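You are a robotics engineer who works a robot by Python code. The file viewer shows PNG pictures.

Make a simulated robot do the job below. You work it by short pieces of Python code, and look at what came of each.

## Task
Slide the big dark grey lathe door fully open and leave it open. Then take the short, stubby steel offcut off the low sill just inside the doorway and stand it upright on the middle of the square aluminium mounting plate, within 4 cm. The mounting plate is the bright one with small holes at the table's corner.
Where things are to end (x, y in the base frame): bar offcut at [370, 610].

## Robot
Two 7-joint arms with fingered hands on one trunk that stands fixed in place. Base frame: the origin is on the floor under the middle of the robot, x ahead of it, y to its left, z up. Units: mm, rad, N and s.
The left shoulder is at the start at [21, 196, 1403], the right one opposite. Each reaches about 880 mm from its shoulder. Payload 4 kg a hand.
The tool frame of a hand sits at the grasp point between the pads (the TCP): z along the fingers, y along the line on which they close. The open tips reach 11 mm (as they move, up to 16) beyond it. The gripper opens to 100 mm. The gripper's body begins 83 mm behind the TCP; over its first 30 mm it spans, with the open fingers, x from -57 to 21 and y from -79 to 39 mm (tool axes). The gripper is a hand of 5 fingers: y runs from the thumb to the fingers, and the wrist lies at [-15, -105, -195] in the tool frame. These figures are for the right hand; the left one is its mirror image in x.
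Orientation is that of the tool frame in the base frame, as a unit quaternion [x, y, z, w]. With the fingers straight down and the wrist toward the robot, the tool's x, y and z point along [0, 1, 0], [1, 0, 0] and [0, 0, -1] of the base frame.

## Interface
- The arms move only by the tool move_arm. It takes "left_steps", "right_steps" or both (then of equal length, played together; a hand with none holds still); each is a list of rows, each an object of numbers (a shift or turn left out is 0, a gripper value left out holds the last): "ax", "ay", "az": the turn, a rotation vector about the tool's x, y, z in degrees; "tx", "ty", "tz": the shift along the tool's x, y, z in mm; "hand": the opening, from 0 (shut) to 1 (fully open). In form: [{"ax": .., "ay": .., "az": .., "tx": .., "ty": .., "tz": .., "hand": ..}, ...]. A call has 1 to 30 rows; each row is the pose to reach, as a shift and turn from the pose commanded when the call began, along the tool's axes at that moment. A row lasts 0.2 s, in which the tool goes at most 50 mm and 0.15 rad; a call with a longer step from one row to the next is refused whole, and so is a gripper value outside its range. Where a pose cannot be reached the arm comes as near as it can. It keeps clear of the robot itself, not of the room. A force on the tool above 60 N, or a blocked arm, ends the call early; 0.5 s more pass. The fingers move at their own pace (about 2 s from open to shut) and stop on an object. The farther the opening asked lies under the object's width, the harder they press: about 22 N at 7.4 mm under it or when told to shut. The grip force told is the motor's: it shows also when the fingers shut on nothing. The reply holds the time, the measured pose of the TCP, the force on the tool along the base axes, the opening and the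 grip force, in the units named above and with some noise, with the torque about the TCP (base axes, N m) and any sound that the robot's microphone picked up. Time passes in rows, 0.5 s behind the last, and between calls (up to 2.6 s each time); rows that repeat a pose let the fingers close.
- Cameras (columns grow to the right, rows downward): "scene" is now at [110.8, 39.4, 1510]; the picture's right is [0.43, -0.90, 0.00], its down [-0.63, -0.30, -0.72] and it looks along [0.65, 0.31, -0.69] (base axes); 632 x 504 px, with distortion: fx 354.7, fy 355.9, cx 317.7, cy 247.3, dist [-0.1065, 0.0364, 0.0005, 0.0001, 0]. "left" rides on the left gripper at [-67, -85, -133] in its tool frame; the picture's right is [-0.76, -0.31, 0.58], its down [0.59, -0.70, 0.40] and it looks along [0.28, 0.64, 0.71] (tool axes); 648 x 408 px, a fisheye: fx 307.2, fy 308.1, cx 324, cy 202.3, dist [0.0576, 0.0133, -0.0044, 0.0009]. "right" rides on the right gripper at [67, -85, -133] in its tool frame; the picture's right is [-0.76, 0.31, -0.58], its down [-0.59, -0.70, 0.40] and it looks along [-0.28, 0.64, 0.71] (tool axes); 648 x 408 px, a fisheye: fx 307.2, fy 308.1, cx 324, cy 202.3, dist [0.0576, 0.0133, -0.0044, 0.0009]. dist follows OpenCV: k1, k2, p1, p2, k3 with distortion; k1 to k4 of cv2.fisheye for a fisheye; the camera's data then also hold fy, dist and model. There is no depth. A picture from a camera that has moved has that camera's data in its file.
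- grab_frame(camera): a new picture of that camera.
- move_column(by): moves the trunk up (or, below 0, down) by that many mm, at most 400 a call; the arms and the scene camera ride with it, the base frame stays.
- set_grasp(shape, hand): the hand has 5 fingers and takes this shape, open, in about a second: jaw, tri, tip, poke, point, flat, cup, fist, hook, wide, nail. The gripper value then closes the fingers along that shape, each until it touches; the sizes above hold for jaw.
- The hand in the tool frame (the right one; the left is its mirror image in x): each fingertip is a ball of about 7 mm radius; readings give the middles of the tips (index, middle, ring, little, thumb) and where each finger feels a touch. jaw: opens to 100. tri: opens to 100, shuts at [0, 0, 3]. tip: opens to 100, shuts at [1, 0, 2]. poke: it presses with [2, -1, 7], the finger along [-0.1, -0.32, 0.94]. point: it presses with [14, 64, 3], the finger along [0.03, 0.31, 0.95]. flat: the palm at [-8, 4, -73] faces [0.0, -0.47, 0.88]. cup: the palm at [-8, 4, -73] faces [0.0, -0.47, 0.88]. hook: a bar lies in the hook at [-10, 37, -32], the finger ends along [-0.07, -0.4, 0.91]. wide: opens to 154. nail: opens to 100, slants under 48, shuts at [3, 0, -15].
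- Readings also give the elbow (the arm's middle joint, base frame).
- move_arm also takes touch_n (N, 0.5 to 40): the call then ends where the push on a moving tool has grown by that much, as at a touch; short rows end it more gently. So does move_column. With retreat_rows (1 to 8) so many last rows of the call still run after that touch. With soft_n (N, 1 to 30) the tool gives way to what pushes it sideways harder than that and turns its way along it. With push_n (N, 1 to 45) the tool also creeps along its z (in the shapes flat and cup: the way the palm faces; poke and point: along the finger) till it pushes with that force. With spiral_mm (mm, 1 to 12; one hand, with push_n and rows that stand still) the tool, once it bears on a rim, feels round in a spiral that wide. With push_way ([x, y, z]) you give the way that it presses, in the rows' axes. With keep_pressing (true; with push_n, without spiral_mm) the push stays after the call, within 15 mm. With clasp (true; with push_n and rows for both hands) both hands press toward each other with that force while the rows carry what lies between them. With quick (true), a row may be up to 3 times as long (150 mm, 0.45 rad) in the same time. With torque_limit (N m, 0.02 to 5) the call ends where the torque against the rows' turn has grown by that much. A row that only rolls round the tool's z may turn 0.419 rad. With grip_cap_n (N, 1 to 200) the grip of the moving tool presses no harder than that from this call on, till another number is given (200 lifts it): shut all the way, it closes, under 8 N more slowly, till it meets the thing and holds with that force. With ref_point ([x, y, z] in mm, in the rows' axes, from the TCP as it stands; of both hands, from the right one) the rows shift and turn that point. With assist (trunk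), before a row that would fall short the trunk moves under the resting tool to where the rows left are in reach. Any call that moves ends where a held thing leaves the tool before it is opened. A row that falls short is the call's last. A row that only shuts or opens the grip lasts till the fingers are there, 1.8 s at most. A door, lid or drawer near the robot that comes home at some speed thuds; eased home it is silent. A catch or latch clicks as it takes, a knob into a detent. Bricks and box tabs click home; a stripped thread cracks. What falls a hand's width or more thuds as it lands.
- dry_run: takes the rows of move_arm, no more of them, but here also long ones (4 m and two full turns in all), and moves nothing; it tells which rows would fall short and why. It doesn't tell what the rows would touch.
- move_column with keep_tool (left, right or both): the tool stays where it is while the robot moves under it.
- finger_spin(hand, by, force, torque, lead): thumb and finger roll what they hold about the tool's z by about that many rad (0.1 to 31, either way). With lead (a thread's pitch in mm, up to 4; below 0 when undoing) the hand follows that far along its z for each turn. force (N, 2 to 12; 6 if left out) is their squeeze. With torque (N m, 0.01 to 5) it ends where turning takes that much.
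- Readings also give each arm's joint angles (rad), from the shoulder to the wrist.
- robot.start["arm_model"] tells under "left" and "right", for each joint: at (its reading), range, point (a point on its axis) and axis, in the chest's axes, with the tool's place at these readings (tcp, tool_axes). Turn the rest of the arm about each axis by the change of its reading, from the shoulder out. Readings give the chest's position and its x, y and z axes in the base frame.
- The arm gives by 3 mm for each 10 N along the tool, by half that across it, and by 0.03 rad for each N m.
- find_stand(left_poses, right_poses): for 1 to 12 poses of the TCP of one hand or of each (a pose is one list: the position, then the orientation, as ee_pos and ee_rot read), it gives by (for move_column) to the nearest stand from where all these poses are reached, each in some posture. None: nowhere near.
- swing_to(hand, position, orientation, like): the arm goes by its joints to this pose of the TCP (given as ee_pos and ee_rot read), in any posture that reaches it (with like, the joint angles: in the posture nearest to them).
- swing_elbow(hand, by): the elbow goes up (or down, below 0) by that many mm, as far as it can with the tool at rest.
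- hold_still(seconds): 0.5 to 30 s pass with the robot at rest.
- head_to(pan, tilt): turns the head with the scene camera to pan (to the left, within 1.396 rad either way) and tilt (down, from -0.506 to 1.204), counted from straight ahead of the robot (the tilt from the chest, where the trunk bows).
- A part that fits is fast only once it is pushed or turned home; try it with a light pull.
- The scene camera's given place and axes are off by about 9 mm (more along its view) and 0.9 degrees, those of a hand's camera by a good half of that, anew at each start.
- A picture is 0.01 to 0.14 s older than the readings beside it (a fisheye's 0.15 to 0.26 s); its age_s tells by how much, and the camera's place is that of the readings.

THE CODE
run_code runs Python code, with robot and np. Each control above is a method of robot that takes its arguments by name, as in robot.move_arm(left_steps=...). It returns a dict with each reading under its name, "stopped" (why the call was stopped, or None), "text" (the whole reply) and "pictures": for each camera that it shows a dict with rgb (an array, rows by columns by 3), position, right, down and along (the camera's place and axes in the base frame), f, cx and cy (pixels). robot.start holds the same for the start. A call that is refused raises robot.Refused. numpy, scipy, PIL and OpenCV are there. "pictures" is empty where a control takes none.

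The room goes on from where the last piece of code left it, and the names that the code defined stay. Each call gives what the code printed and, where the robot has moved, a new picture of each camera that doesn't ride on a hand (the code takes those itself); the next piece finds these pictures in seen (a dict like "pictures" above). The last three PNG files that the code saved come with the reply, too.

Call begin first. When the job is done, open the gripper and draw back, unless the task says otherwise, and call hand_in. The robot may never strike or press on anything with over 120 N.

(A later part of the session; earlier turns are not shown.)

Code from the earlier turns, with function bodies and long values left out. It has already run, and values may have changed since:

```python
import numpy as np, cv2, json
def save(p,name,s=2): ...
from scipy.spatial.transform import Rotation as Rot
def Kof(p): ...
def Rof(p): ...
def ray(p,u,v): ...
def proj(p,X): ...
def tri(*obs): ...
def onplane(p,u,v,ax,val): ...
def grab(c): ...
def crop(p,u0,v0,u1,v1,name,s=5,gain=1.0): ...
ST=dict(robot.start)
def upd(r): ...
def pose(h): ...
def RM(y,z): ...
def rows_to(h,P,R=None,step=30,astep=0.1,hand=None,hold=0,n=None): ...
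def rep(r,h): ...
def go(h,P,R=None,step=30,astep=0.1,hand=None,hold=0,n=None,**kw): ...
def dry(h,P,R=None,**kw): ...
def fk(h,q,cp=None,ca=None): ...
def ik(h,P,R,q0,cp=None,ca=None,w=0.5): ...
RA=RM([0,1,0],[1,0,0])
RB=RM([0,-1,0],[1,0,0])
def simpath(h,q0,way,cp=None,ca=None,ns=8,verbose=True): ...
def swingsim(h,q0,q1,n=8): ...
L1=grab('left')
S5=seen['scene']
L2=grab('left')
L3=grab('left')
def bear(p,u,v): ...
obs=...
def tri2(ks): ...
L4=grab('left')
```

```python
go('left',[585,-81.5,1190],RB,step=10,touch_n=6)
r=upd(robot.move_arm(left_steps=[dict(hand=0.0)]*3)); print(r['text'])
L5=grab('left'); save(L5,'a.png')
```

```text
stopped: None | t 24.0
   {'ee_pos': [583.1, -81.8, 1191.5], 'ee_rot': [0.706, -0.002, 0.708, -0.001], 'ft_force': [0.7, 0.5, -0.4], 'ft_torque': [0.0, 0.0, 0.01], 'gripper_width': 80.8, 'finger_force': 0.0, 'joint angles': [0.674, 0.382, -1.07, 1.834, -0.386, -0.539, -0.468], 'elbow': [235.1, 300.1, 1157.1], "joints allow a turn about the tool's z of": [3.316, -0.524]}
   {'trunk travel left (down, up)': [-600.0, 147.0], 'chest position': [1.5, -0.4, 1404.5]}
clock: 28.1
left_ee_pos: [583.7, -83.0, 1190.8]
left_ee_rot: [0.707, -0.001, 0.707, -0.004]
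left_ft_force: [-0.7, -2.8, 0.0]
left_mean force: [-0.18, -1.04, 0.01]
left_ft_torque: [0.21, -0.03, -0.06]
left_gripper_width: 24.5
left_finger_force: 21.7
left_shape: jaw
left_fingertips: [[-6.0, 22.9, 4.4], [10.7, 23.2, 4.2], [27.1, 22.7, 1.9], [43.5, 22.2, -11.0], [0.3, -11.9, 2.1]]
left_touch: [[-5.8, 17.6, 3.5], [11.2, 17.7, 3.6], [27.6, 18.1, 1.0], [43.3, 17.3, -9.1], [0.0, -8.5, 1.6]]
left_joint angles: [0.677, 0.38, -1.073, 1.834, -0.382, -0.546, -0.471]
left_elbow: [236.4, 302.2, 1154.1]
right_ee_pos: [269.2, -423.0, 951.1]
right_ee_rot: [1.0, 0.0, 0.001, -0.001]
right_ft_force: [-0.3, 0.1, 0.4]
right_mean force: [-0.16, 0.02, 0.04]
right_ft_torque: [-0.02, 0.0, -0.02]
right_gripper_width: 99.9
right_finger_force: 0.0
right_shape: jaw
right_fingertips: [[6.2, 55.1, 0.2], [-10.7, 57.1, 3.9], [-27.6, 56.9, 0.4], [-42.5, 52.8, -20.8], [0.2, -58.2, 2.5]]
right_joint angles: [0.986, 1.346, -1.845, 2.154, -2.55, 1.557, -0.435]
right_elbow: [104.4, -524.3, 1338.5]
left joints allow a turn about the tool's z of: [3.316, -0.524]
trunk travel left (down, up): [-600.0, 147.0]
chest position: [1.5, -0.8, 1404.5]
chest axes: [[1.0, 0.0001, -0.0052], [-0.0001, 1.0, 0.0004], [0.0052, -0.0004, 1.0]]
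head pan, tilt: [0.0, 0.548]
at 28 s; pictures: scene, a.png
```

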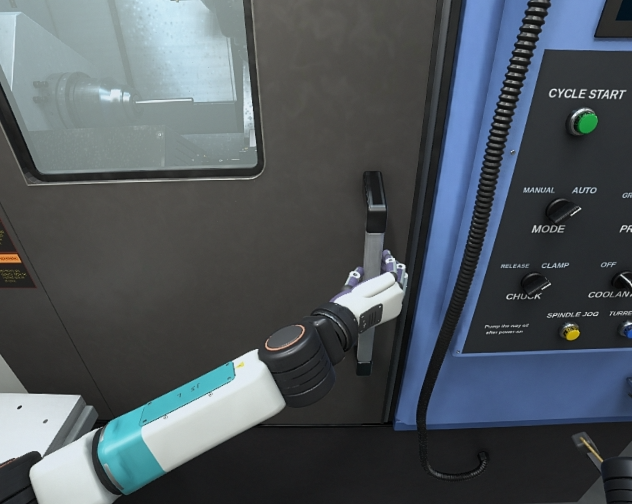

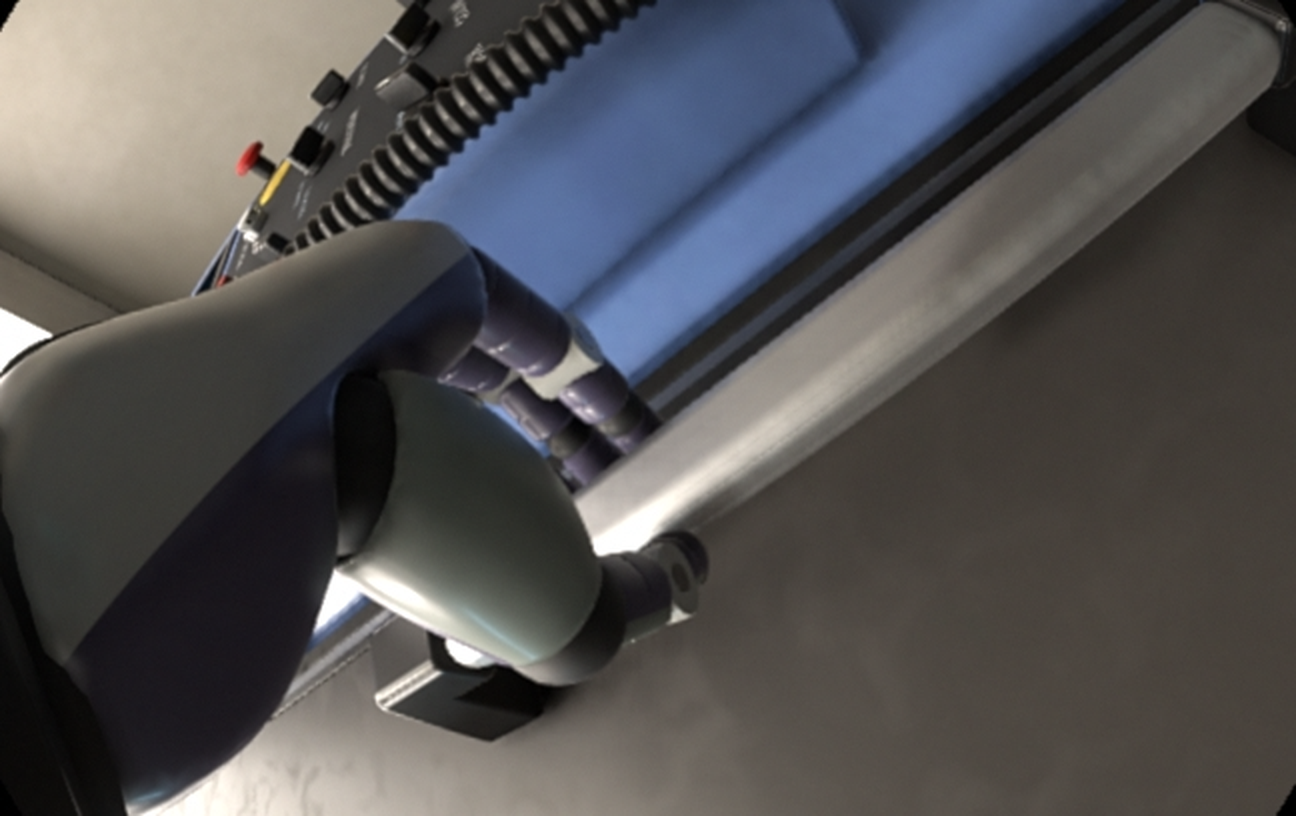

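```python
r=go('left',[584,-43,1190.5],RB,step=4,touch_n=40); print(r['left_fingertips'])
```

```text
stopped: None | t 30.8
   {'ee_pos': [582.4, -46.7, 1190.5], 'ee_rot': [0.707, -0.004, 0.708, -0.001], 'ft_force': [2.5, -10.7, -0.4], 'ft_torque': [0.21, -0.05, -0.07], 'gripper_width': 24.9, 'finger_force': 22.2, 'touch': [[-7.6, 20.1, 4.0], [10.8, 20.5, 3.8], [27.0, 19.8, 0.6], [41.8, 20.0, -9.2], [-0.3, -7.2, 2.9]], 'joint angles': [0.661, 0.48, -1.047, 1.887, -0.354, -0.497, -0.456], 'elbow': [226.3, 332.0, 1165.1], "joints allow a turn about the tool's z of": [3.316, -0.698]}
   {'trunk travel left (down, up)': [-600.0, 147.0], 'chest position': [2.3, -2.4, 1403.5]}
[[-7.3, 25.1, 3.6], [10.6, 24.1, 4.4], [27.6, 25.0, 0.0], [41.7, 23.9, -11.3], [-0.5, -11.5, 2.0]]
at 31 s; pictures: scene
```

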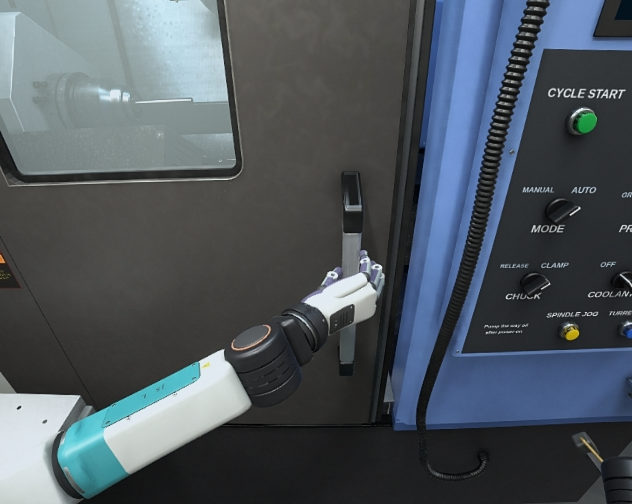

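```python
upd(robot.head_to(pan=0.25,tilt=0.65))
for y in (100,250):
    r=go('left',[584,y,1190.5],RB,step=8,touch_n=30)
    if r['stopped'] or np.linalg.norm(r['left_ft_force'])>25: break
```

```text
stopped: None | t 38.4
   {'ee_pos': [583.9, 99.8, 1190.0], 'ee_rot': [0.706, -0.001, 0.708, 0.002], 'ft_force': [-0.2, -11.0, 1.8], 'ft_torque': [0.19, -0.11, -0.11], 'gripper_width': 25.3, 'finger_force': 21.8, 'touch': [[-5.7, 21.7, 4.2], [11.4, 22.4, 4.1], [28.0, 21.4, -0.2], [43.0, 21.8, -8.9], [-0.7, -5.1, 0.8]], 'joint angles': [0.527, 0.826, -0.859, 1.965, -0.312, -0.225, -0.346], 'elbow': [162.9, 433.5, 1197.9], "joints allow a turn about the tool's z of": [3.316, -1.396]}
   {'trunk travel left (down, up)': [-600.0, 147.0], 'chest position': [2.0, -2.6, 1403.5]}
stopped: None | t 45.0
   {'ee_pos': [581.5, 249.6, 1190.8], 'ee_rot': [0.706, 0.0, 0.708, 0.0], 'ft_force': [5.1, -11.9, 1.6], 'ft_torque': [0.21, -0.12, -0.1], 'gripper_width': 24.1, 'finger_force': 21.6, 'touch': [[-6.3, 23.1, 3.8], [10.1, 22.9, 4.6], [28.3, 22.8, 0.0], [43.3, 22.8, -7.4], [0.2, -4.0, 1.3]], 'joint angles': [0.279, 1.047, -0.522, 1.857, -0.271, 0.147, -0.269], 'elbow': [95.4, 484.8, 1231.4], "joints allow a turn about the tool's z of": [0.349, -2.094]}
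   {'trunk travel left (down, up)': [-600.0, 147.0], 'chest position': [2.5, -2.3, 1403.5]}
at 45 s; pictures: scene
```

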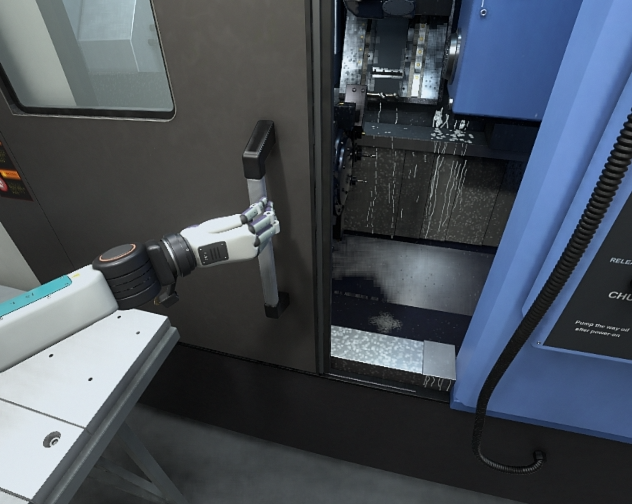

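```python
dry('left',[583,560,1190.5],RB)
for y in (350,450):
    r=go('left',[583,y,1190.5],RB,step=5,touch_n=15)
    if r['stopped'] or np.linalg.norm(r['left_ft_force'])>25: break
```

```text
every row is in reach
left fingertips at the last pose, as now bent (base frame): [[584.0, 539.0, 1181.0], [584.0, 539.0, 1197.0], [580.0, 539.0, 1215.0], [569.0, 541.0, 1230.0], [581.0, 575.0, 1187.0]]
stopped: None | t 49.6
   {'ee_pos': [583.7, 349.5, 1191.3], 'ee_rot': [0.706, -0.002, 0.708, -0.001], 'ft_force': [0.0, -10.5, 0.9], 'ft_torque': [0.24, -0.17, -0.15], 'gripper_width': 26.4, 'finger_force': 22.4, 'touch': [[-5.2, 23.5, 2.7], [10.6, 23.2, 4.6], [27.8, 23.2, 0.5], [43.1, 23.0, -7.4], [-0.4, -4.4, 1.0]], 'joint angles': [0.161, 1.108, -0.323, 1.656, -0.258, 0.438, -0.234], 'elbow': [74.6, 496.8, 1247.9], "joints allow a turn about the tool's z of": [0.524, -2.443]}
   {'trunk travel left (down, up)': [-600.0, 147.0], 'chest position': [1.8, -2.3, 1403.9]}
stopped: None | t 54.5
   {'ee_pos': [581.9, 449.0, 1191.0], 'ee_rot': [0.706, 0.003, 0.708, 0.0], 'ft_force': [5.5, -10.1, 4.6], 'ft_torque': [0.18, -0.21, -0.11], 'gripper_width': 26.4, 'finger_force': 22.2, 'touch': [[-6.6, 23.1, 3.8], [11.4, 23.0, 3.5], [28.3, 22.6, 0.0], [42.9, 22.7, -7.4], [0.5, -3.5, 1.6]], 'joint angles': [0.185, 1.145, -0.272, 1.372, -0.223, 0.728, -0.225], 'elbow': [77.7, 508.7, 1264.5], "joints allow a turn about the tool's z of": [2.094, -2.793]}
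   {'trunk travel left (down, up)': [-600.0, 147.0], 'chest position': [2.4, -2.6, 1403.9]}
at 54 s; pictures: scene
```

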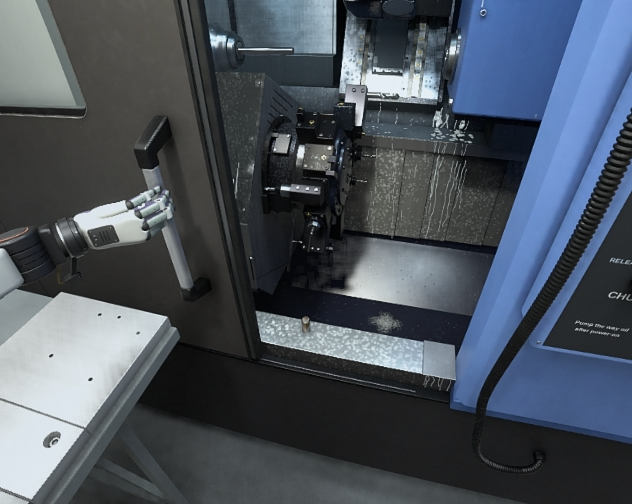

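```python
upd(robot.head_to(pan=0.45,tilt=0.65))
r=go('left',[583,540,1190.5],RB,step=3.5,touch_n=15)
```

```text
stopped: None | t 61.5
   {'ee_pos': [582.2, 540.2, 1189.9], 'ee_rot': [0.706, -0.001, 0.708, 0.0], 'ft_force': [4.7, -13.1, 5.6], 'ft_torque': [0.12, -0.19, -0.08], 'gripper_width': 26.5, 'finger_force': 21.8, 'touch': [[-5.8, 22.9, 3.4], [11.3, 22.9, 4.4], [28.0, 22.3, 0.1], [42.8, 23.0, -8.0], [-0.2, -3.8, 1.0]], 'joint angles': [0.415, 1.108, -0.353, 0.956, -0.305, 1.063, -0.19], 'elbow': [111.2, 496.9, 1269.3], "joints allow a turn about the tool's z of": [2.269, -6.283]}
   {'trunk travel left (down, up)': [-600.0, 147.0], 'chest position': [2.1, -3.0, 1403.3]}
at 61 s; pictures: scene
```

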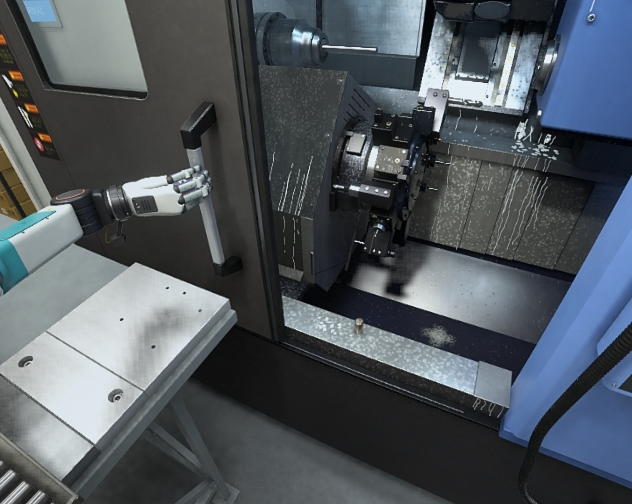

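```python
d=dry('left',[583,620,1190.5],RB,step=10)
r=go('left',[583,585,1190.5],RB,step=3,touch_n=15)
```

```text
left hand would fall short: row 7, 8 (row 7: the arm is stretched; short by 7.0 mm and 0.0 rad; the last pose is in reach with the trunk moved by -50.0 mm; with assist the robot looks for a place from which the rows are in reach)
left fingertips at the last pose, as now bent (base frame): [[585.0, 601.0, 1179.0], [585.0, 600.0, 1196.0], [581.0, 600.0, 1214.0], [570.0, 603.0, 1229.0], [581.0, 637.0, 1185.0]]
stopped: None | t 65.0
   {'ee_pos': [581.9, 584.4, 1189.7], 'ee_rot': [0.706, 0.0, 0.708, 0.0], 'ft_force': [0.7, -12.1, 6.9], 'ft_torque': [0.12, -0.25, -0.15], 'gripper_width': 26.5, 'finger_force': 22.0, 'touch': [[-5.5, 22.6, 4.7], [11.2, 23.3, 4.1], [28.0, 23.2, -0.2], [43.7, 22.9, -7.9], [-0.1, -4.0, 0.7]], 'joint angles': [0.656, 1.04, -0.433, 0.607, -0.412, 1.293, -0.19], 'elbow': [153.8, 484.6, 1273.0], "joints allow a turn about the tool's z of": [2.269, -6.283]}
   {'trunk travel left (down, up)': [-600.0, 147.0], 'chest position': [1.6, -3.2, 1403.3]}
at 65 s; pictures: scene
```

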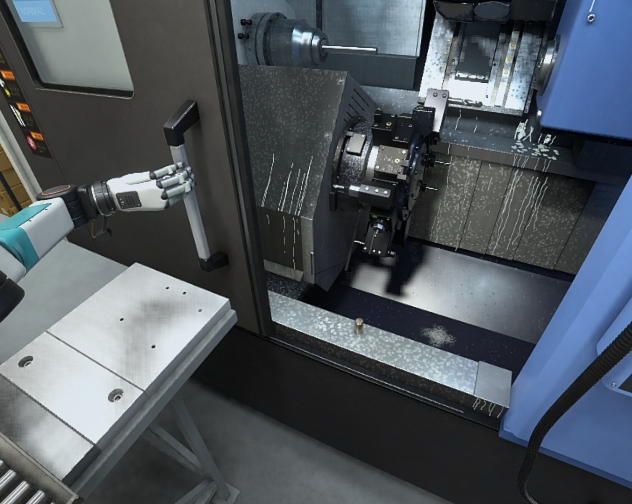

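```python
RB30=Rot.from_euler('z',30,degrees=True)*RB
r=upd(robot.move_arm(left_steps=[dict(hand=0.6)]*2)); rep(r,'left')
dry('left',[581,576,1190],RB30)
r=go('left',[581,576,1190],RB30,astep=0.06,touch_n=8)
L6=grab('left'); save(L6,'a.png')
```

```text
stopped: None | t 68.1
   {'ee_pos': [581.7, 583.2, 1189.9], 'ee_rot': [0.701, -0.006, 0.713, 0.001], 'ft_force': [0.4, 0.1, 0.4], 'mean force': [-0.37, -0.6, 0.21], 'ft_torque': [0.03, -0.02, 0.01], 'gripper_width': 61.1, 'finger_force': 0.1, 'joint angles': [0.649, 1.04, -0.429, 0.618, -0.41, 1.293, -0.204], 'elbow': [152.4, 489.4, 1273.3], "joints allow a turn about the tool's z of": [2.269, -6.283]}
   {'trunk travel left (down, up)': [-600.0, 146.0], 'chest position': [2.7, 0.2, 1403.3]}
every row is in reach
left fingertips at the last pose, as now bent (base frame): [[603.0, 555.0, 1180.0], [603.0, 556.0, 1197.0], [602.0, 553.0, 1214.0], [590.0, 546.0, 1229.0], [563.0, 620.0, 1186.0]]
stopped: None | t 70.4
   {'ee_pos': [579.6, 586.8, 1187.1], 'ee_rot': [0.691, 0.194, 0.67, -0.188], 'ft_force': [-0.4, 0.7, 0.2], 'ft_torque': [-0.01, 0.03, -0.03], 'gripper_width': 59.9, 'finger_force': 0.0, 'joint angles': [0.003, 1.117, -0.028, 1.403, -0.147, 0.25, -0.293], 'elbow': [52.5, 504.1, 1254.0], "joints allow a turn about the tool's z of": [0.349, -6.283]}
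   {'trunk travel left (down, up)': [-600.0, 146.0], 'chest position': [2.6, 0.1, 1403.3]}
at 70 s; pictures: scene, a.png
```

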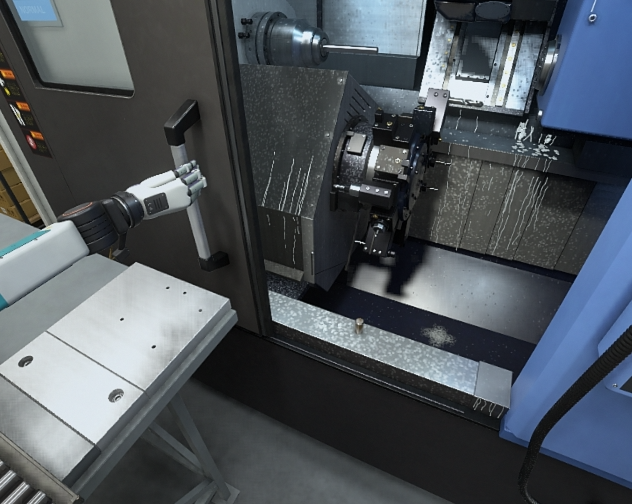

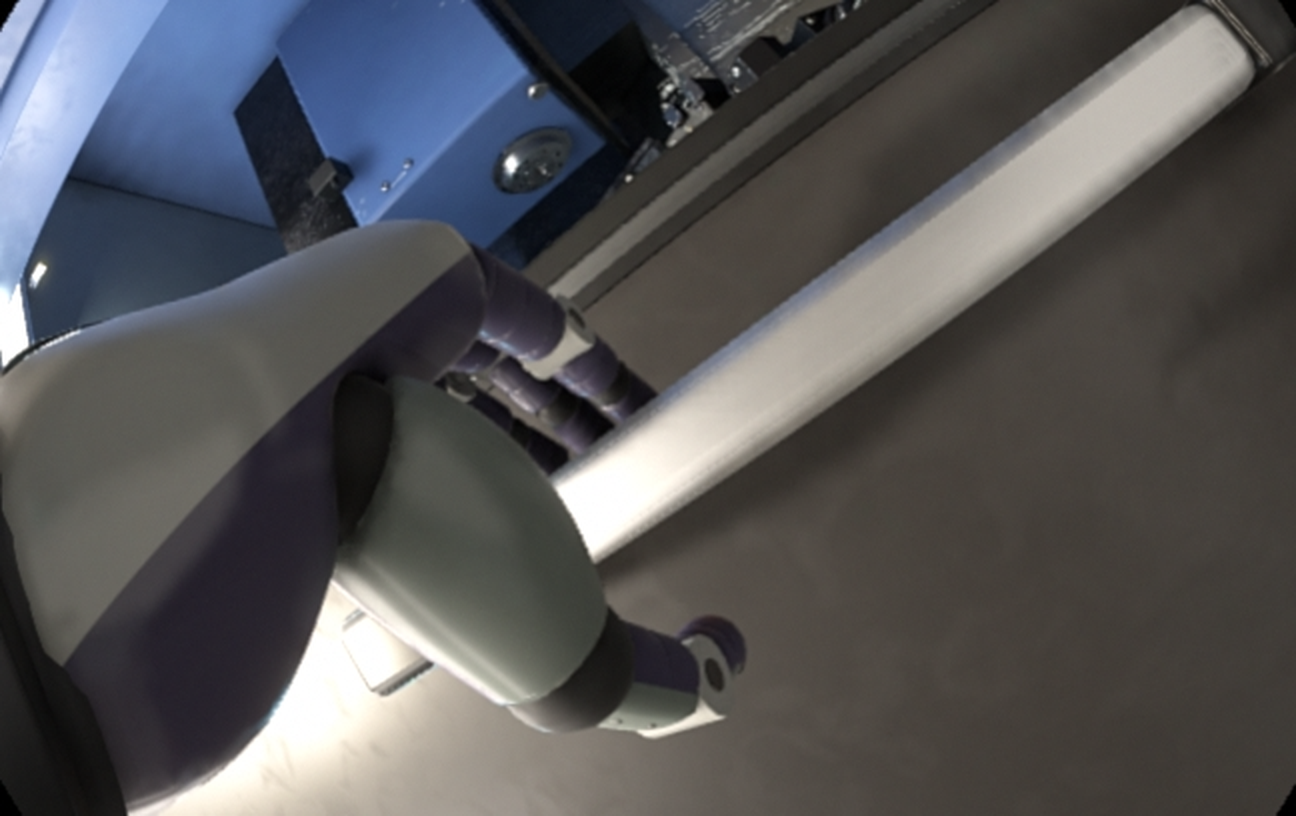

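```python
r=go('left',[583,579,1189],RB30,step=5,touch_n=8)
r=upd(robot.move_arm(left_steps=[dict(hand=0.0)]*2)); rep(r,'left')
```

```text
stopped: None | t 71.3
   {'ee_pos': [582.4, 576.7, 1186.6], 'ee_rot': [0.685, 0.182, 0.681, -0.184], 'ft_force': [0.2, 0.2, 0.2], 'ft_torque': [-0.03, 0.0, 0.01], 'gripper_width': 59.9, 'finger_force': 0.0, 'joint angles': [0.016, 1.094, -0.026, 1.401, -0.162, 0.274, -0.319], 'elbow': [55.2, 503.1, 1242.6], "joints allow a turn about the tool's z of": [0.349, -6.283]}
   {'trunk travel left (down, up)': [-600.0, 146.0], 'chest position': [2.5, 0.2, 1403.3]}
stopped: None | t 74.0
   {'ee_pos': [583.2, 579.7, 1187.2], 'ee_rot': [0.685, 0.181, 0.681, -0.184], 'ft_force': [2.3, 2.3, 0.2], 'mean force': [0.31, 0.09, 0.04], 'ft_torque': [0.05, 0.0, -0.12], 'gripper_width': 30.3, 'finger_force': 21.5, 'touch': [[-6.4, 20.9, 1.0], [11.0, 20.9, 1.2], [26.5, 20.8, 1.1], None, [-0.1, -11.6, -0.8]], 'joint angles': [0.021, 1.096, -0.031, 1.396, -0.162, 0.276, -0.319], 'elbow': [55.7, 501.5, 1248.7], "joints allow a turn about the tool's z of": [0.349, -6.283]}
   {'trunk travel left (down, up)': [-600.0, 146.0], 'chest position': [2.9, 0.4, 1403.3]}
at 74 s; pictures: scene
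```

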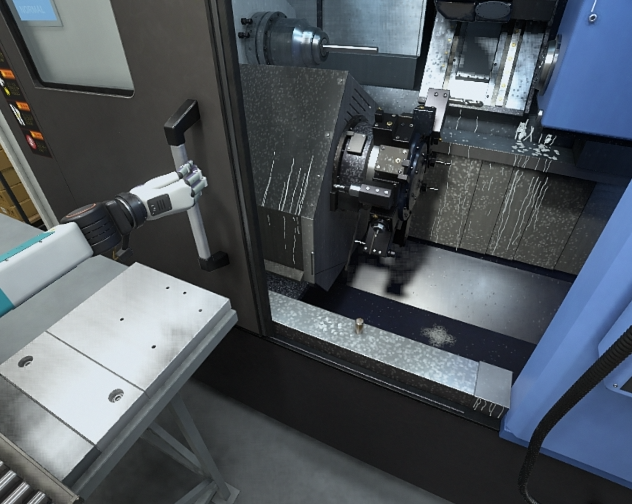

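```python
r=go('left',[583,595,1187.5],None,step=3,touch_n=25)
if not r['stopped']:
    r=go('left',[583,670,1187.5],None,step=3,touch_n=15)
```

```text
stopped: None | t 75.5
   {'ee_pos': [583.8, 582.8, 1186.9], 'ee_rot': [0.686, 0.176, 0.683, -0.18], 'ft_force': [1.2, -13.2, 0.0], 'ft_torque': [0.21, 0.05, -0.09], 'gripper_width': 30.0, 'finger_force': 21.9, 'touch': [[-6.5, 24.2, -1.0], [10.4, 23.9, -2.4], [27.9, 23.9, -2.1], [42.7, 19.7, -9.1], [-1.4, -6.8, -2.2]], 'joint angles': [0.042, 1.105, -0.051, 1.356, -0.164, 0.321, -0.311], 'elbow': [59.8, 501.8, 1249.4], "joints allow a turn about the tool's z of": [0.524, -6.283]}
   {'trunk travel left (down, up)': [-600.0, 146.0], 'chest position': [3.5, -1.9, 1403.7]}
stopped: None | t 82.0
   {'ee_pos': [585.1, 671.7, 1188.6], 'ee_rot': [0.686, 0.177, 0.682, -0.182], 'ft_force': [6.8, -12.1, 0.3], 'ft_torque': [0.16, 0.12, 0.01], 'gripper_width': 30.3, 'finger_force': 22.2, 'touch': [[-6.4, 25.7, -3.2], [11.1, 26.1, -2.8], [28.4, 24.4, -2.6], [43.0, 21.5, -8.7], [-1.7, -4.8, -2.5]], 'joint angles': [0.319, 1.115, -0.213, 0.937, -0.229, 0.628, -0.251], 'elbow': [100.3, 501.8, 1264.8], "joints allow a turn about the tool's z of": [0.873, -4.189]}
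   {'trunk travel left (down, up)': [-600.0, 146.0], 'chest position': [2.8, -0.8, 1403.2]}
at 82 s; pictures: scene
```

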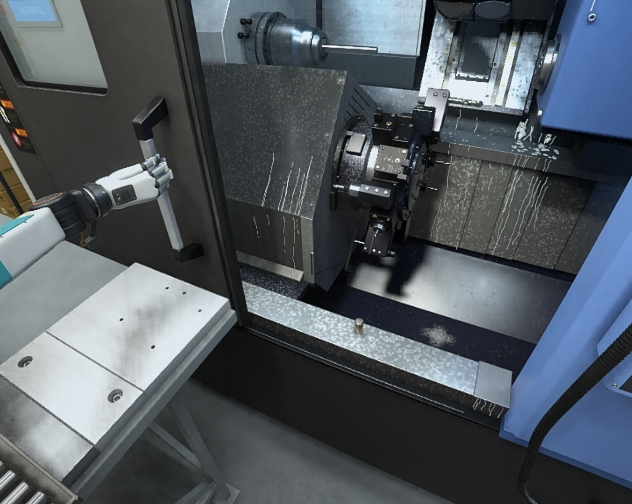

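```python
upd(robot.head_to(pan=0.9,tilt=0.0)); S6=grab('scene'); save(S6,'a.png')
upd(robot.head_to(pan=0.6,tilt=-0.5)); S7=grab('scene'); save(S7,'b.png')
upd(robot.head_to(pan=0.9,tilt=0.6))
d=dry('left',[583,760,1188.5],None,step=10)
```

```text
left hand would fall short: row 7, 8, 9 (row 7: the arm is stretched; short by 11.0 mm and 0.0 rad; the last pose is in reach with the trunk moved by -100.0 mm; with assist the robot looks for a place from which the rows are in reach)
left fingertips at the last pose, as now bent (base frame): [[597.0, 745.0, 1182.0], [596.0, 747.0, 1199.0], [593.0, 743.0, 1216.0], [582.0, 741.0, 1231.0], [574.0, 777.0, 1187.0]]
at 87 s; pictures: scene, a.png, b.png
```

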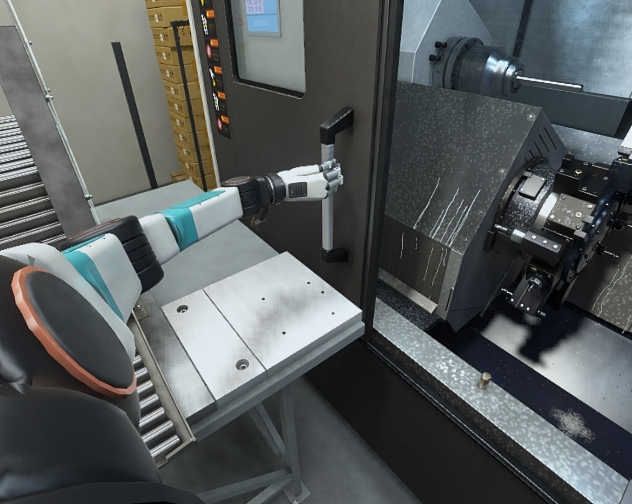

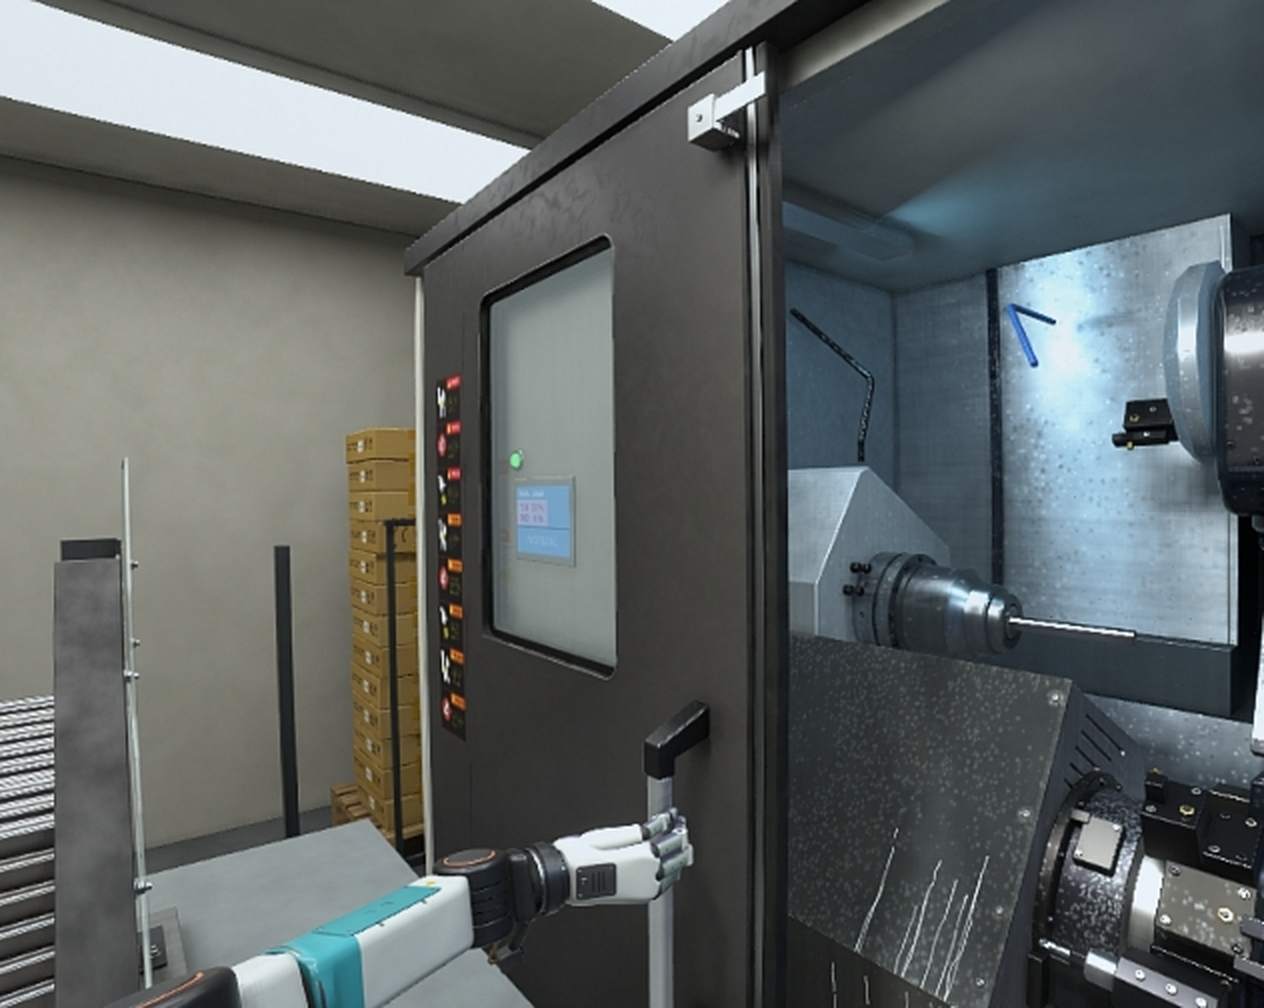

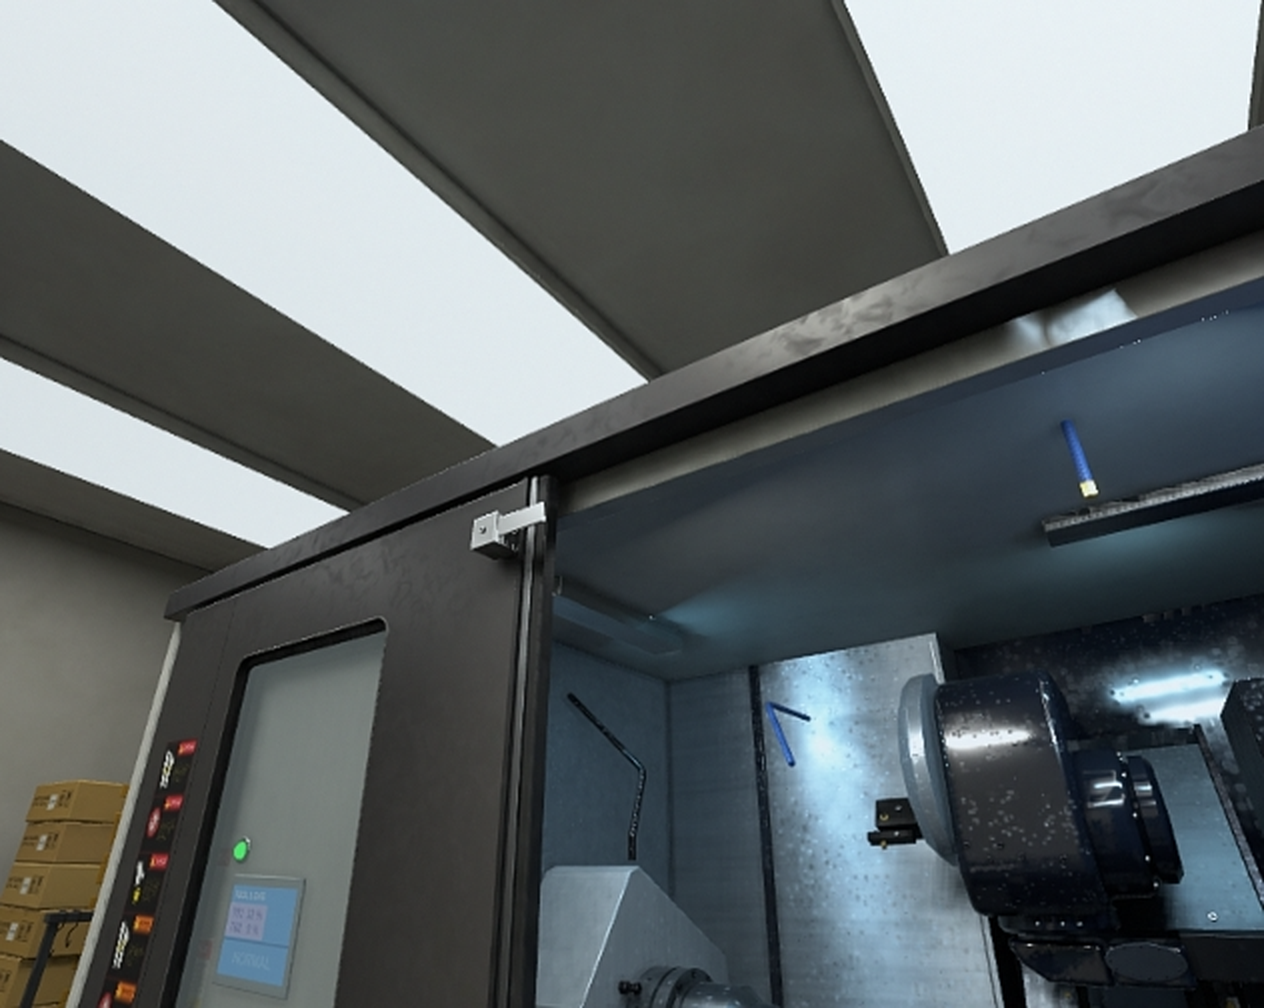

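```python
r=go('left',[583,715,1188.5],None,step=2.5,touch_n=15)
```

```text
stopped: None | t 90.6
   {'ee_pos': [584.2, 715.9, 1187.8], 'ee_rot': [0.686, 0.177, 0.682, -0.181], 'ft_force': [8.4, -13.3, 0.0], 'ft_torque': [0.15, 0.09, 0.05], 'gripper_width': 29.7, 'finger_force': 22.0, 'touch': [[-7.1, 26.4, -3.2], [10.9, 26.0, -3.2], [27.7, 25.1, -3.2], [42.3, 22.5, -8.5], [0.3, -4.7, -1.6]], 'joint angles': [0.607, 1.059, -0.34, 0.576, -0.344, 0.86, -0.236], 'elbow': [142.3, 492.4, 1275.2], "joints allow a turn about the tool's z of": [2.269, -0.349]}
   {'trunk travel left (down, up)': [-600.0, 146.0], 'chest position': [3.5, -2.1, 1403.3]}
at 91 s; pictures: scene
```

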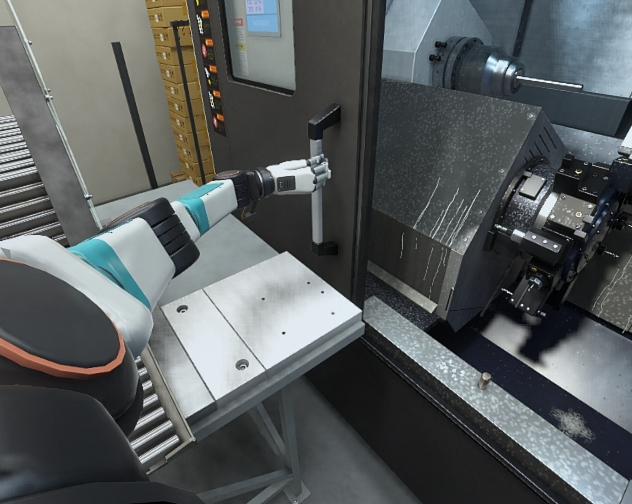

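```python
def cmdpose(h):
    # commanded TCP estimate from the dry run's fingertips
    d=robot.dry_run(**{h+'_steps':[dict(tx=0.0)]})
    k=[k for k in d if 'fingertips' in k][0]
    B=np.array(d[k]);A=np.array(ST[h+'_fingertips']);R_=pose(h)[1]
    return (B-R_.apply(A)).mean(0)
r=upd(robot.move_arm(left_steps=[dict(hand=0.58)]*2)); rep(r,'left')
print('cmd',cmdpose('left'))
RB50=Rot.from_euler('z',50,degrees=True)*RB
off=cmdpose('left')-pose('left')[0]
r=go('left',np.array([583,708,1188])-off,RB50,astep=0.05,touch_n=8)
print('cmd',cmdpose('left'))
L7=grab('left'); save(L7,'a.png')
```

```text
stopped: None | t 93.7
   {'ee_pos': [587.6, 713.0, 1188.4], 'ee_rot': [0.686, 0.177, 0.682, -0.182], 'ft_force': [0.4, 0.0, 0.5], 'mean force': [0.53, -0.07, 0.29], 'ft_torque': [-0.02, 0.0, 0.02], 'gripper_width': 59.7, 'finger_force': 0.1, 'joint angles': [0.6, 1.061, -0.342, 0.599, -0.346, 0.84, -0.23], 'elbow': [145.2, 491.7, 1272.9], "joints allow a turn about the tool's z of": [2.269, -0.524]}
   {'trunk travel left (down, up)': [-601.0, 146.0], 'chest position': [2.9, 0.2, 1404.7]}
cmd [ 579.71  723.62 1188.38]
stopped: None | t 95.8
   {'ee_pos': [581.7, 707.3, 1188.8], 'ee_rot': [0.639, 0.304, 0.64, -0.3], 'ft_force': [0.3, 0.1, 0.0], 'ft_torque': [0.04, -0.01, 0.01], 'gripper_width': 58.4, 'finger_force': 0.0, 'joint angles': [0.223, 1.021, -0.03, 1.126, -0.216, 0.133, -0.358], 'elbow': [91.2, 489.3, 1235.5], "joints allow a turn about the tool's z of": [0.349, -6.283]}
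   {'trunk travel left (down, up)': [-601.0, 146.0], 'chest position': [2.9, 0.1, 1404.7]}
cmd [ 582.75  708.18 1188.01]
at 96 s; pictures: scene, a.png
```

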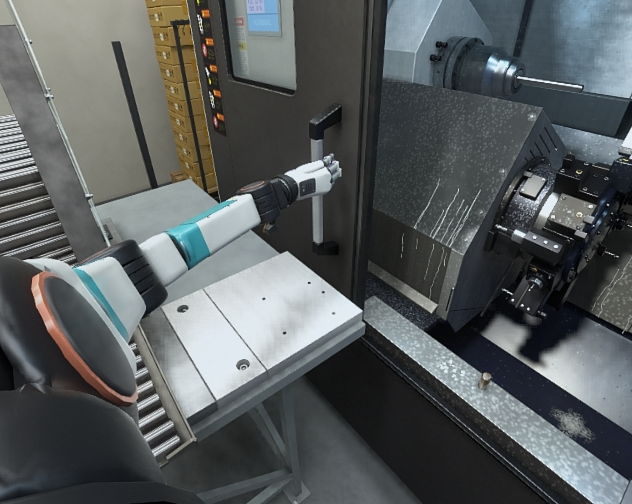

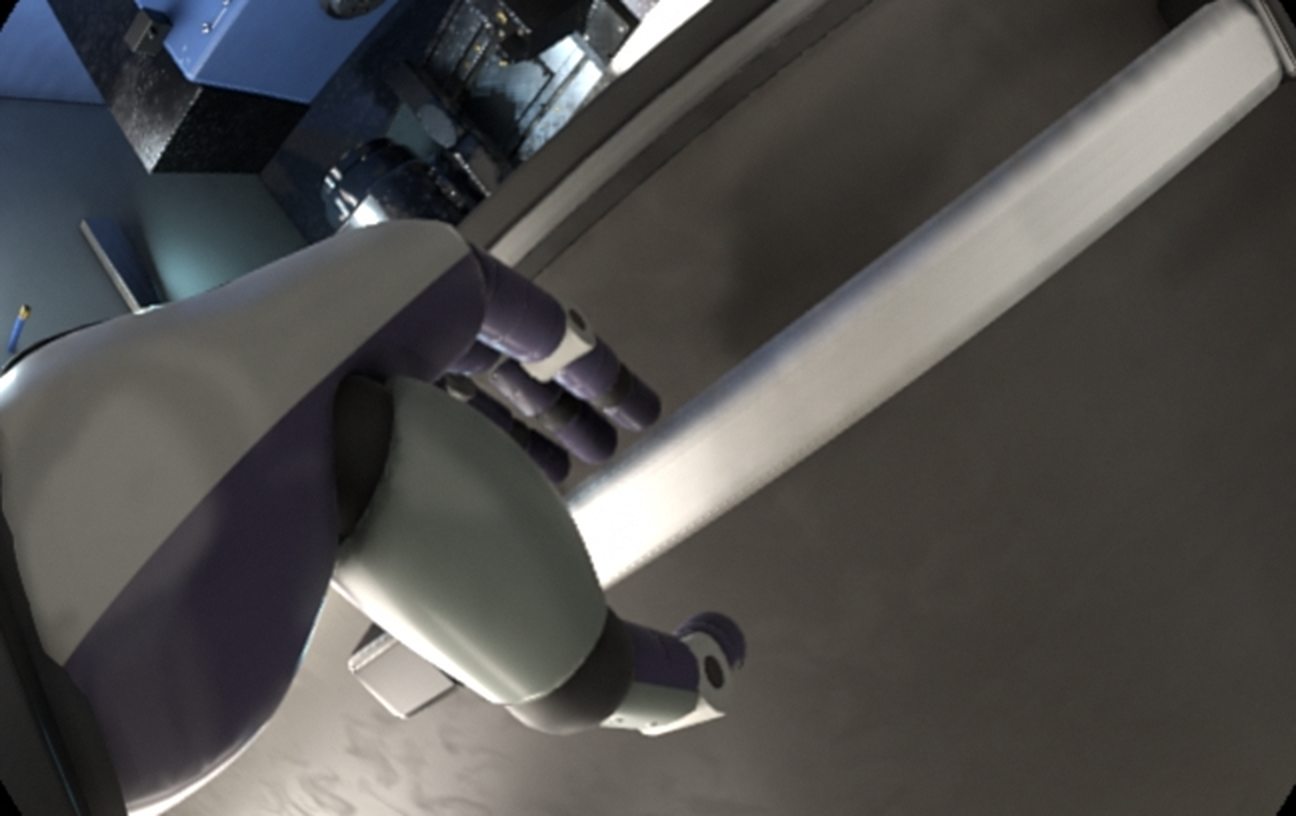

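```python
r=upd(robot.move_arm(left_steps=[dict(hand=0.0)]*2)); rep(r,'left')
def slide(dy,step=2.5,**kw):
    R_=pose('left')[1]; n=int(np.ceil(abs(dy)/step)); d=R_.inv().apply([0,dy,0])
    r=upd(robot.move_arm(left_steps=[dict(tx=float(d[0]*i/n),ty=float(d[1]*i/n),tz=float(d[2]*i/n)) for i in range(1,n+1)],**kw)); rep(r,'left'); return r
r=slide(20,touch_n=28)
```

```text
stopped: None | t 98.3
   {'ee_pos': [581.9, 707.8, 1188.7], 'ee_rot': [0.639, 0.303, 0.639, -0.303], 'ft_force': [1.2, 0.0, 0.9], 'mean force': [0.7, -0.43, -0.13], 'ft_torque': [0.16, 0.09, 0.18], 'gripper_width': 26.5, 'finger_force': 21.5, 'touch': [[-5.8, 20.5, -5.6], [11.3, 20.2, -5.9], [28.3, 20.8, -4.4], [43.2, 18.5, -7.9], [0.0, -13.1, 1.8]], 'joint angles': [0.225, 1.021, -0.031, 1.124, -0.218, 0.131, -0.36], 'elbow': [90.2, 489.4, 1235.9], "joints allow a turn about the tool's z of": [0.349, -6.283]}
   {'trunk travel left (down, up)': [-601.0, 146.0], 'chest position': [3.1, 0.1, 1404.7]}
stopped: None | t 100.3
   {'ee_pos': [582.2, 719.2, 1188.5], 'ee_rot': [0.639, 0.298, 0.642, -0.302], 'ft_force': [-1.0, -12.4, 1.2], 'ft_torque': [0.36, 0.08, 0.06], 'gripper_width': 24.4, 'finger_force': 21.9, 'touch': [[-7.2, 20.6, -6.0], [11.6, 20.5, -6.3], [27.5, 20.9, -5.8], [42.6, 17.8, -8.2], [-1.5, -13.0, 1.5]], 'joint angles': [0.281, 1.025, -0.065, 1.037, -0.225, 0.201, -0.36], 'elbow': [97.7, 489.3, 1238.3], "joints allow a turn about the tool's z of": [0.349, -1.745]}
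   {'trunk travel left (down, up)': [-601.0, 146.0], 'chest position': [1.6, -3.1, 1403.4]}
at 100 s; pictures: scene
```

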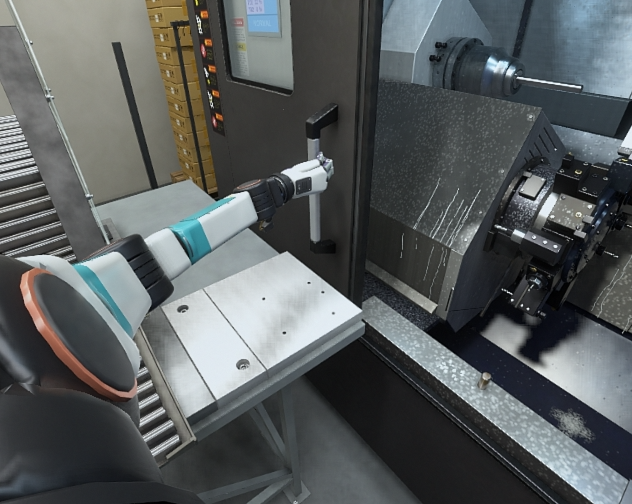

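```python
r=slide(50,touch_n=14)
```

```text
stopped: stopped in row 13 (left hand): the force on the tool changed by as much as was asked; the commanded pose now lies on the row's line, as far along as the tool got | t 103.5
   {'ee_pos': [590.0, 746.9, 1188.8], 'ee_rot': [0.641, 0.295, 0.642, -0.299], 'ft_force': [12.8, 2.7, 2.3], 'ft_torque': [-0.05, 0.09, 0.31], 'gripper_width': 23.0, 'finger_force': 21.7, 'touch': [[-6.6, 23.4, -20.9], [11.7, 22.0, -18.0], [28.3, 23.3, -19.6], [43.9, 23.4, -18.8], [-0.5, -10.2, -13.2]], 'joint angles': [0.421, 1.028, -0.157, 0.86, -0.248, 0.318, -0.346], 'elbow': [122.7, 487.8, 1248.8], "joints allow a turn about the tool's z of": [0.349, -1.047]}
   {'trunk travel left (down, up)': [-601.0, 146.0], 'chest position': [4.2, -0.5, 1402.7], 'stopped in row 13 (left hand)': "the force on the tool changed by as much as was asked; the commanded pose now lies on the row's line, as far along as the tool got"}
at 103 s; pictures: scene
```

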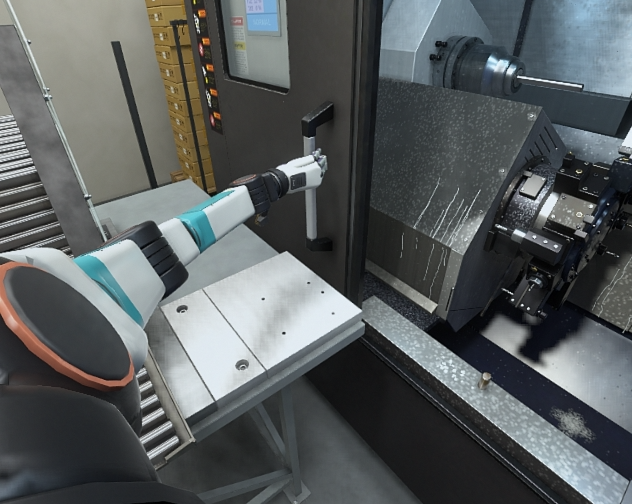

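```python
S8=seen['scene']
r=upd(robot.move_arm(left_steps=[dict(hand=0.55)]*2)); rep(r,'left')
r=upd(robot.move_arm(left_steps=[dict(tz=-10.0*i) for i in range(1,7)],touch_n=8)); rep(r,'left')
S9=grab('scene')
r=go('left',[490,660,1200],RB50,step=20)
for sgn in (1,-1):
    # roll by 180 deg about z together with the yaw
    p0,R0_=pose('left'); rows=[]
    for i in range(1,25):
        s=i/24
        Rt=Rot.from_euler('z',50*(1-s),degrees=True)*RB*Rot.from_euler('z',sgn*180*s,degrees=True)
        a=np.degrees((R0_.inv()*Rt).as_rotvec()); t=R0_.inv().apply(np.array([10,40,0])*s)
        rows.append(dict(ax=a[0],ay=a[1],az=a[2],tx=t[0],ty=t[1],tz=t[2]))
    try: print(sgn,robot.dry_run(left_steps=[{k:float(v) for k,v in x.items()} for x in rows])['text'])
    except Exception as e: print(e)
    simpath('left',ST['left_joint angles'],[(p0+np.array([10,40,0])*s,Rot.from_euler('z',50*(1-s),degrees=True)*RB*Rot.from_euler('z',sgn*180*s,degrees=True)) for s in(.25,.5,.75,1)]+[([583,730,1200],RA),([583,780,1200],RA)],ns=4)
```

```text
stopped: None | t 106.7
   {'ee_pos': [591.2, 746.9, 1188.3], 'ee_rot': [0.639, 0.296, 0.643, -0.301], 'ft_force': [0.2, 0.2, -0.8], 'mean force': [1.43, -0.02, 0.29], 'ft_torque': [0.04, 0.0, -0.02], 'gripper_width': 56.6, 'finger_force': 0.1, 'joint angles': [0.435, 1.026, -0.169, 0.855, -0.253, 0.311, -0.34], 'elbow': [125.5, 486.0, 1251.1], "joints allow a turn about the tool's z of": [0.349, -0.873]}
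   {'trunk travel left (down, up)': [-601.0, 146.0], 'chest position': [1.3, -0.6, 1403.2]}
stopped: None | t 109.5
   {'ee_pos': [547.1, 698.4, 1184.9], 'ee_rot': [0.642, 0.293, 0.643, -0.298], 'ft_force': [0.5, -0.2, 0.1], 'ft_torque': [0.04, -0.02, 0.0], 'gripper_width': 56.0, 'finger_force': 0.0, 'joint angles': [-0.009, 1.028, 0.15, 1.274, -0.19, 0.12, -0.375], 'elbow': [47.1, 492.5, 1231.7], "joints allow a turn about the tool's z of": [0.524, -4.014]}
   {'trunk travel left (down, up)': [-601.0, 146.0], 'chest position': [0.4, -1.1, 1403.6]}
stopped: None | t 110.8
   {'ee_pos': [487.5, 661.9, 1200.0], 'ee_rot': [0.639, 0.299, 0.643, -0.297], 'ft_force': [-0.6, 0.0, -1.1], 'ft_torque': [-0.03, 0.0, 0.0], 'gripper_width': 56.0, 'finger_force': 0.0, 'joint angles': [-0.391, 0.979, 0.456, 1.614, -0.176, -0.016, -0.365], 'elbow': [-22.5, 490.1, 1228.5], "joints allow a turn about the tool's z of": [2.793, -6.283]}
   {'trunk travel left (down, up)': [-601.0, 146.0], 'chest position': [1.8, 0.3, 1403.6]}
1 every row is in reach
left fingertips at the last pose, as now bent (base frame): [[503.0, 737.0, 1207.0], [502.0, 736.0, 1190.0], [499.0, 737.0, 1173.0], [486.0, 738.0, 1158.0], [502.0, 667.0, 1201.0]]
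[ 490.   671.9 1200. ] err 0.0 q [-1.13  1.4   0.87  1.59  1.24 -0.18 -1.97] elb [  -3.  538. 1371.] wr [ 296.  604. 1285.]
[ 492.5  681.9 1200. ] err 0.0 q [-1.13  1.46  0.9   1.61  0.88 -0.54 -2.34] elb [  16.  540. 1381.] wr [ 322.  586. 1305.]
[ 495.   691.9 1200. ] err 0.0 q [-1.13  1.5   0.75  1.63  0.18 -0.66 -2.4 ] elb [  29.  540. 1383.] wr [ 323.  567. 1264.]
[ 497.5  701.9 1200. ] err 0.0 q [-1.13  1.66  0.38  1.44 -0.7  -0.88 -2.06] elb [  72.  537. 1396.] wr [ 302.  597. 1185.]
[ 583.  730. 1200.] err 31.8 q [-1.13  2.09 -0.    1.22 -0.42 -0.85 -1.7 ] elb [ 189.  494. 1448.] wr [ 372.  613. 1217.]
[ 583.  780. 1200.] err 50.6 q [-1.13  2.05 -0.    1.11 -0.5  -0.74 -1.63] elb [ 178.  500. 1443.] wr [ 363.  651. 1232.]
-1 every row is in reach
left fingertips at the last pose, as now bent (base frame): [[503.0, 737.0, 1207.0], [502.0, 736.0, 1190.0], [499.0, 737.0, 1173.0], [486.0, 738.0, 1158.0], [502.0, 667.0, 1201.0]]
[ 490.   671.9 1200. ] err 0.0 q [-0.11  0.75  0.47  1.28  0.06  0.57 -0.16] elb [  22.  441. 1161.] wr [ 284.  621. 1136.]
[ 492.5  681.9 1200. ] err 0.0 q [0.06 0.66 0.44 1.11 0.35 0.74 0.27] elb [  63.  418. 1143.] wr [ 309.  613. 1095.]
[ 495.   691.9 1200. ] err 0.0 q [0.07 0.57 0.53 1.26 0.69 0.4  0.63] elb [  65.  395. 1126.] wr [ 318.  587. 1115.]
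[ 497.5  701.9 1200. ] err 0.0 q [ 0.24  0.4   0.86  1.44  0.75 -0.42  0.93] elb [ 113.  352. 1111.] wr [ 303.  597. 1185.]
[ 583.  730. 1200.] err 0.0 q [ 0.47  0.57  0.63  1.03  0.88 -0.22  0.83] elb [ 168.  396. 1164.] wr [ 388.  625. 1185.]
[ 583.  780. 1200.] err 0.0 q [ 0.62  0.69  0.62  0.69  1.61 -0.24  0.05] elb [ 189.  428. 1212.] wr [ 388.  675. 1185.]
at 111 s; pictures: scene
```

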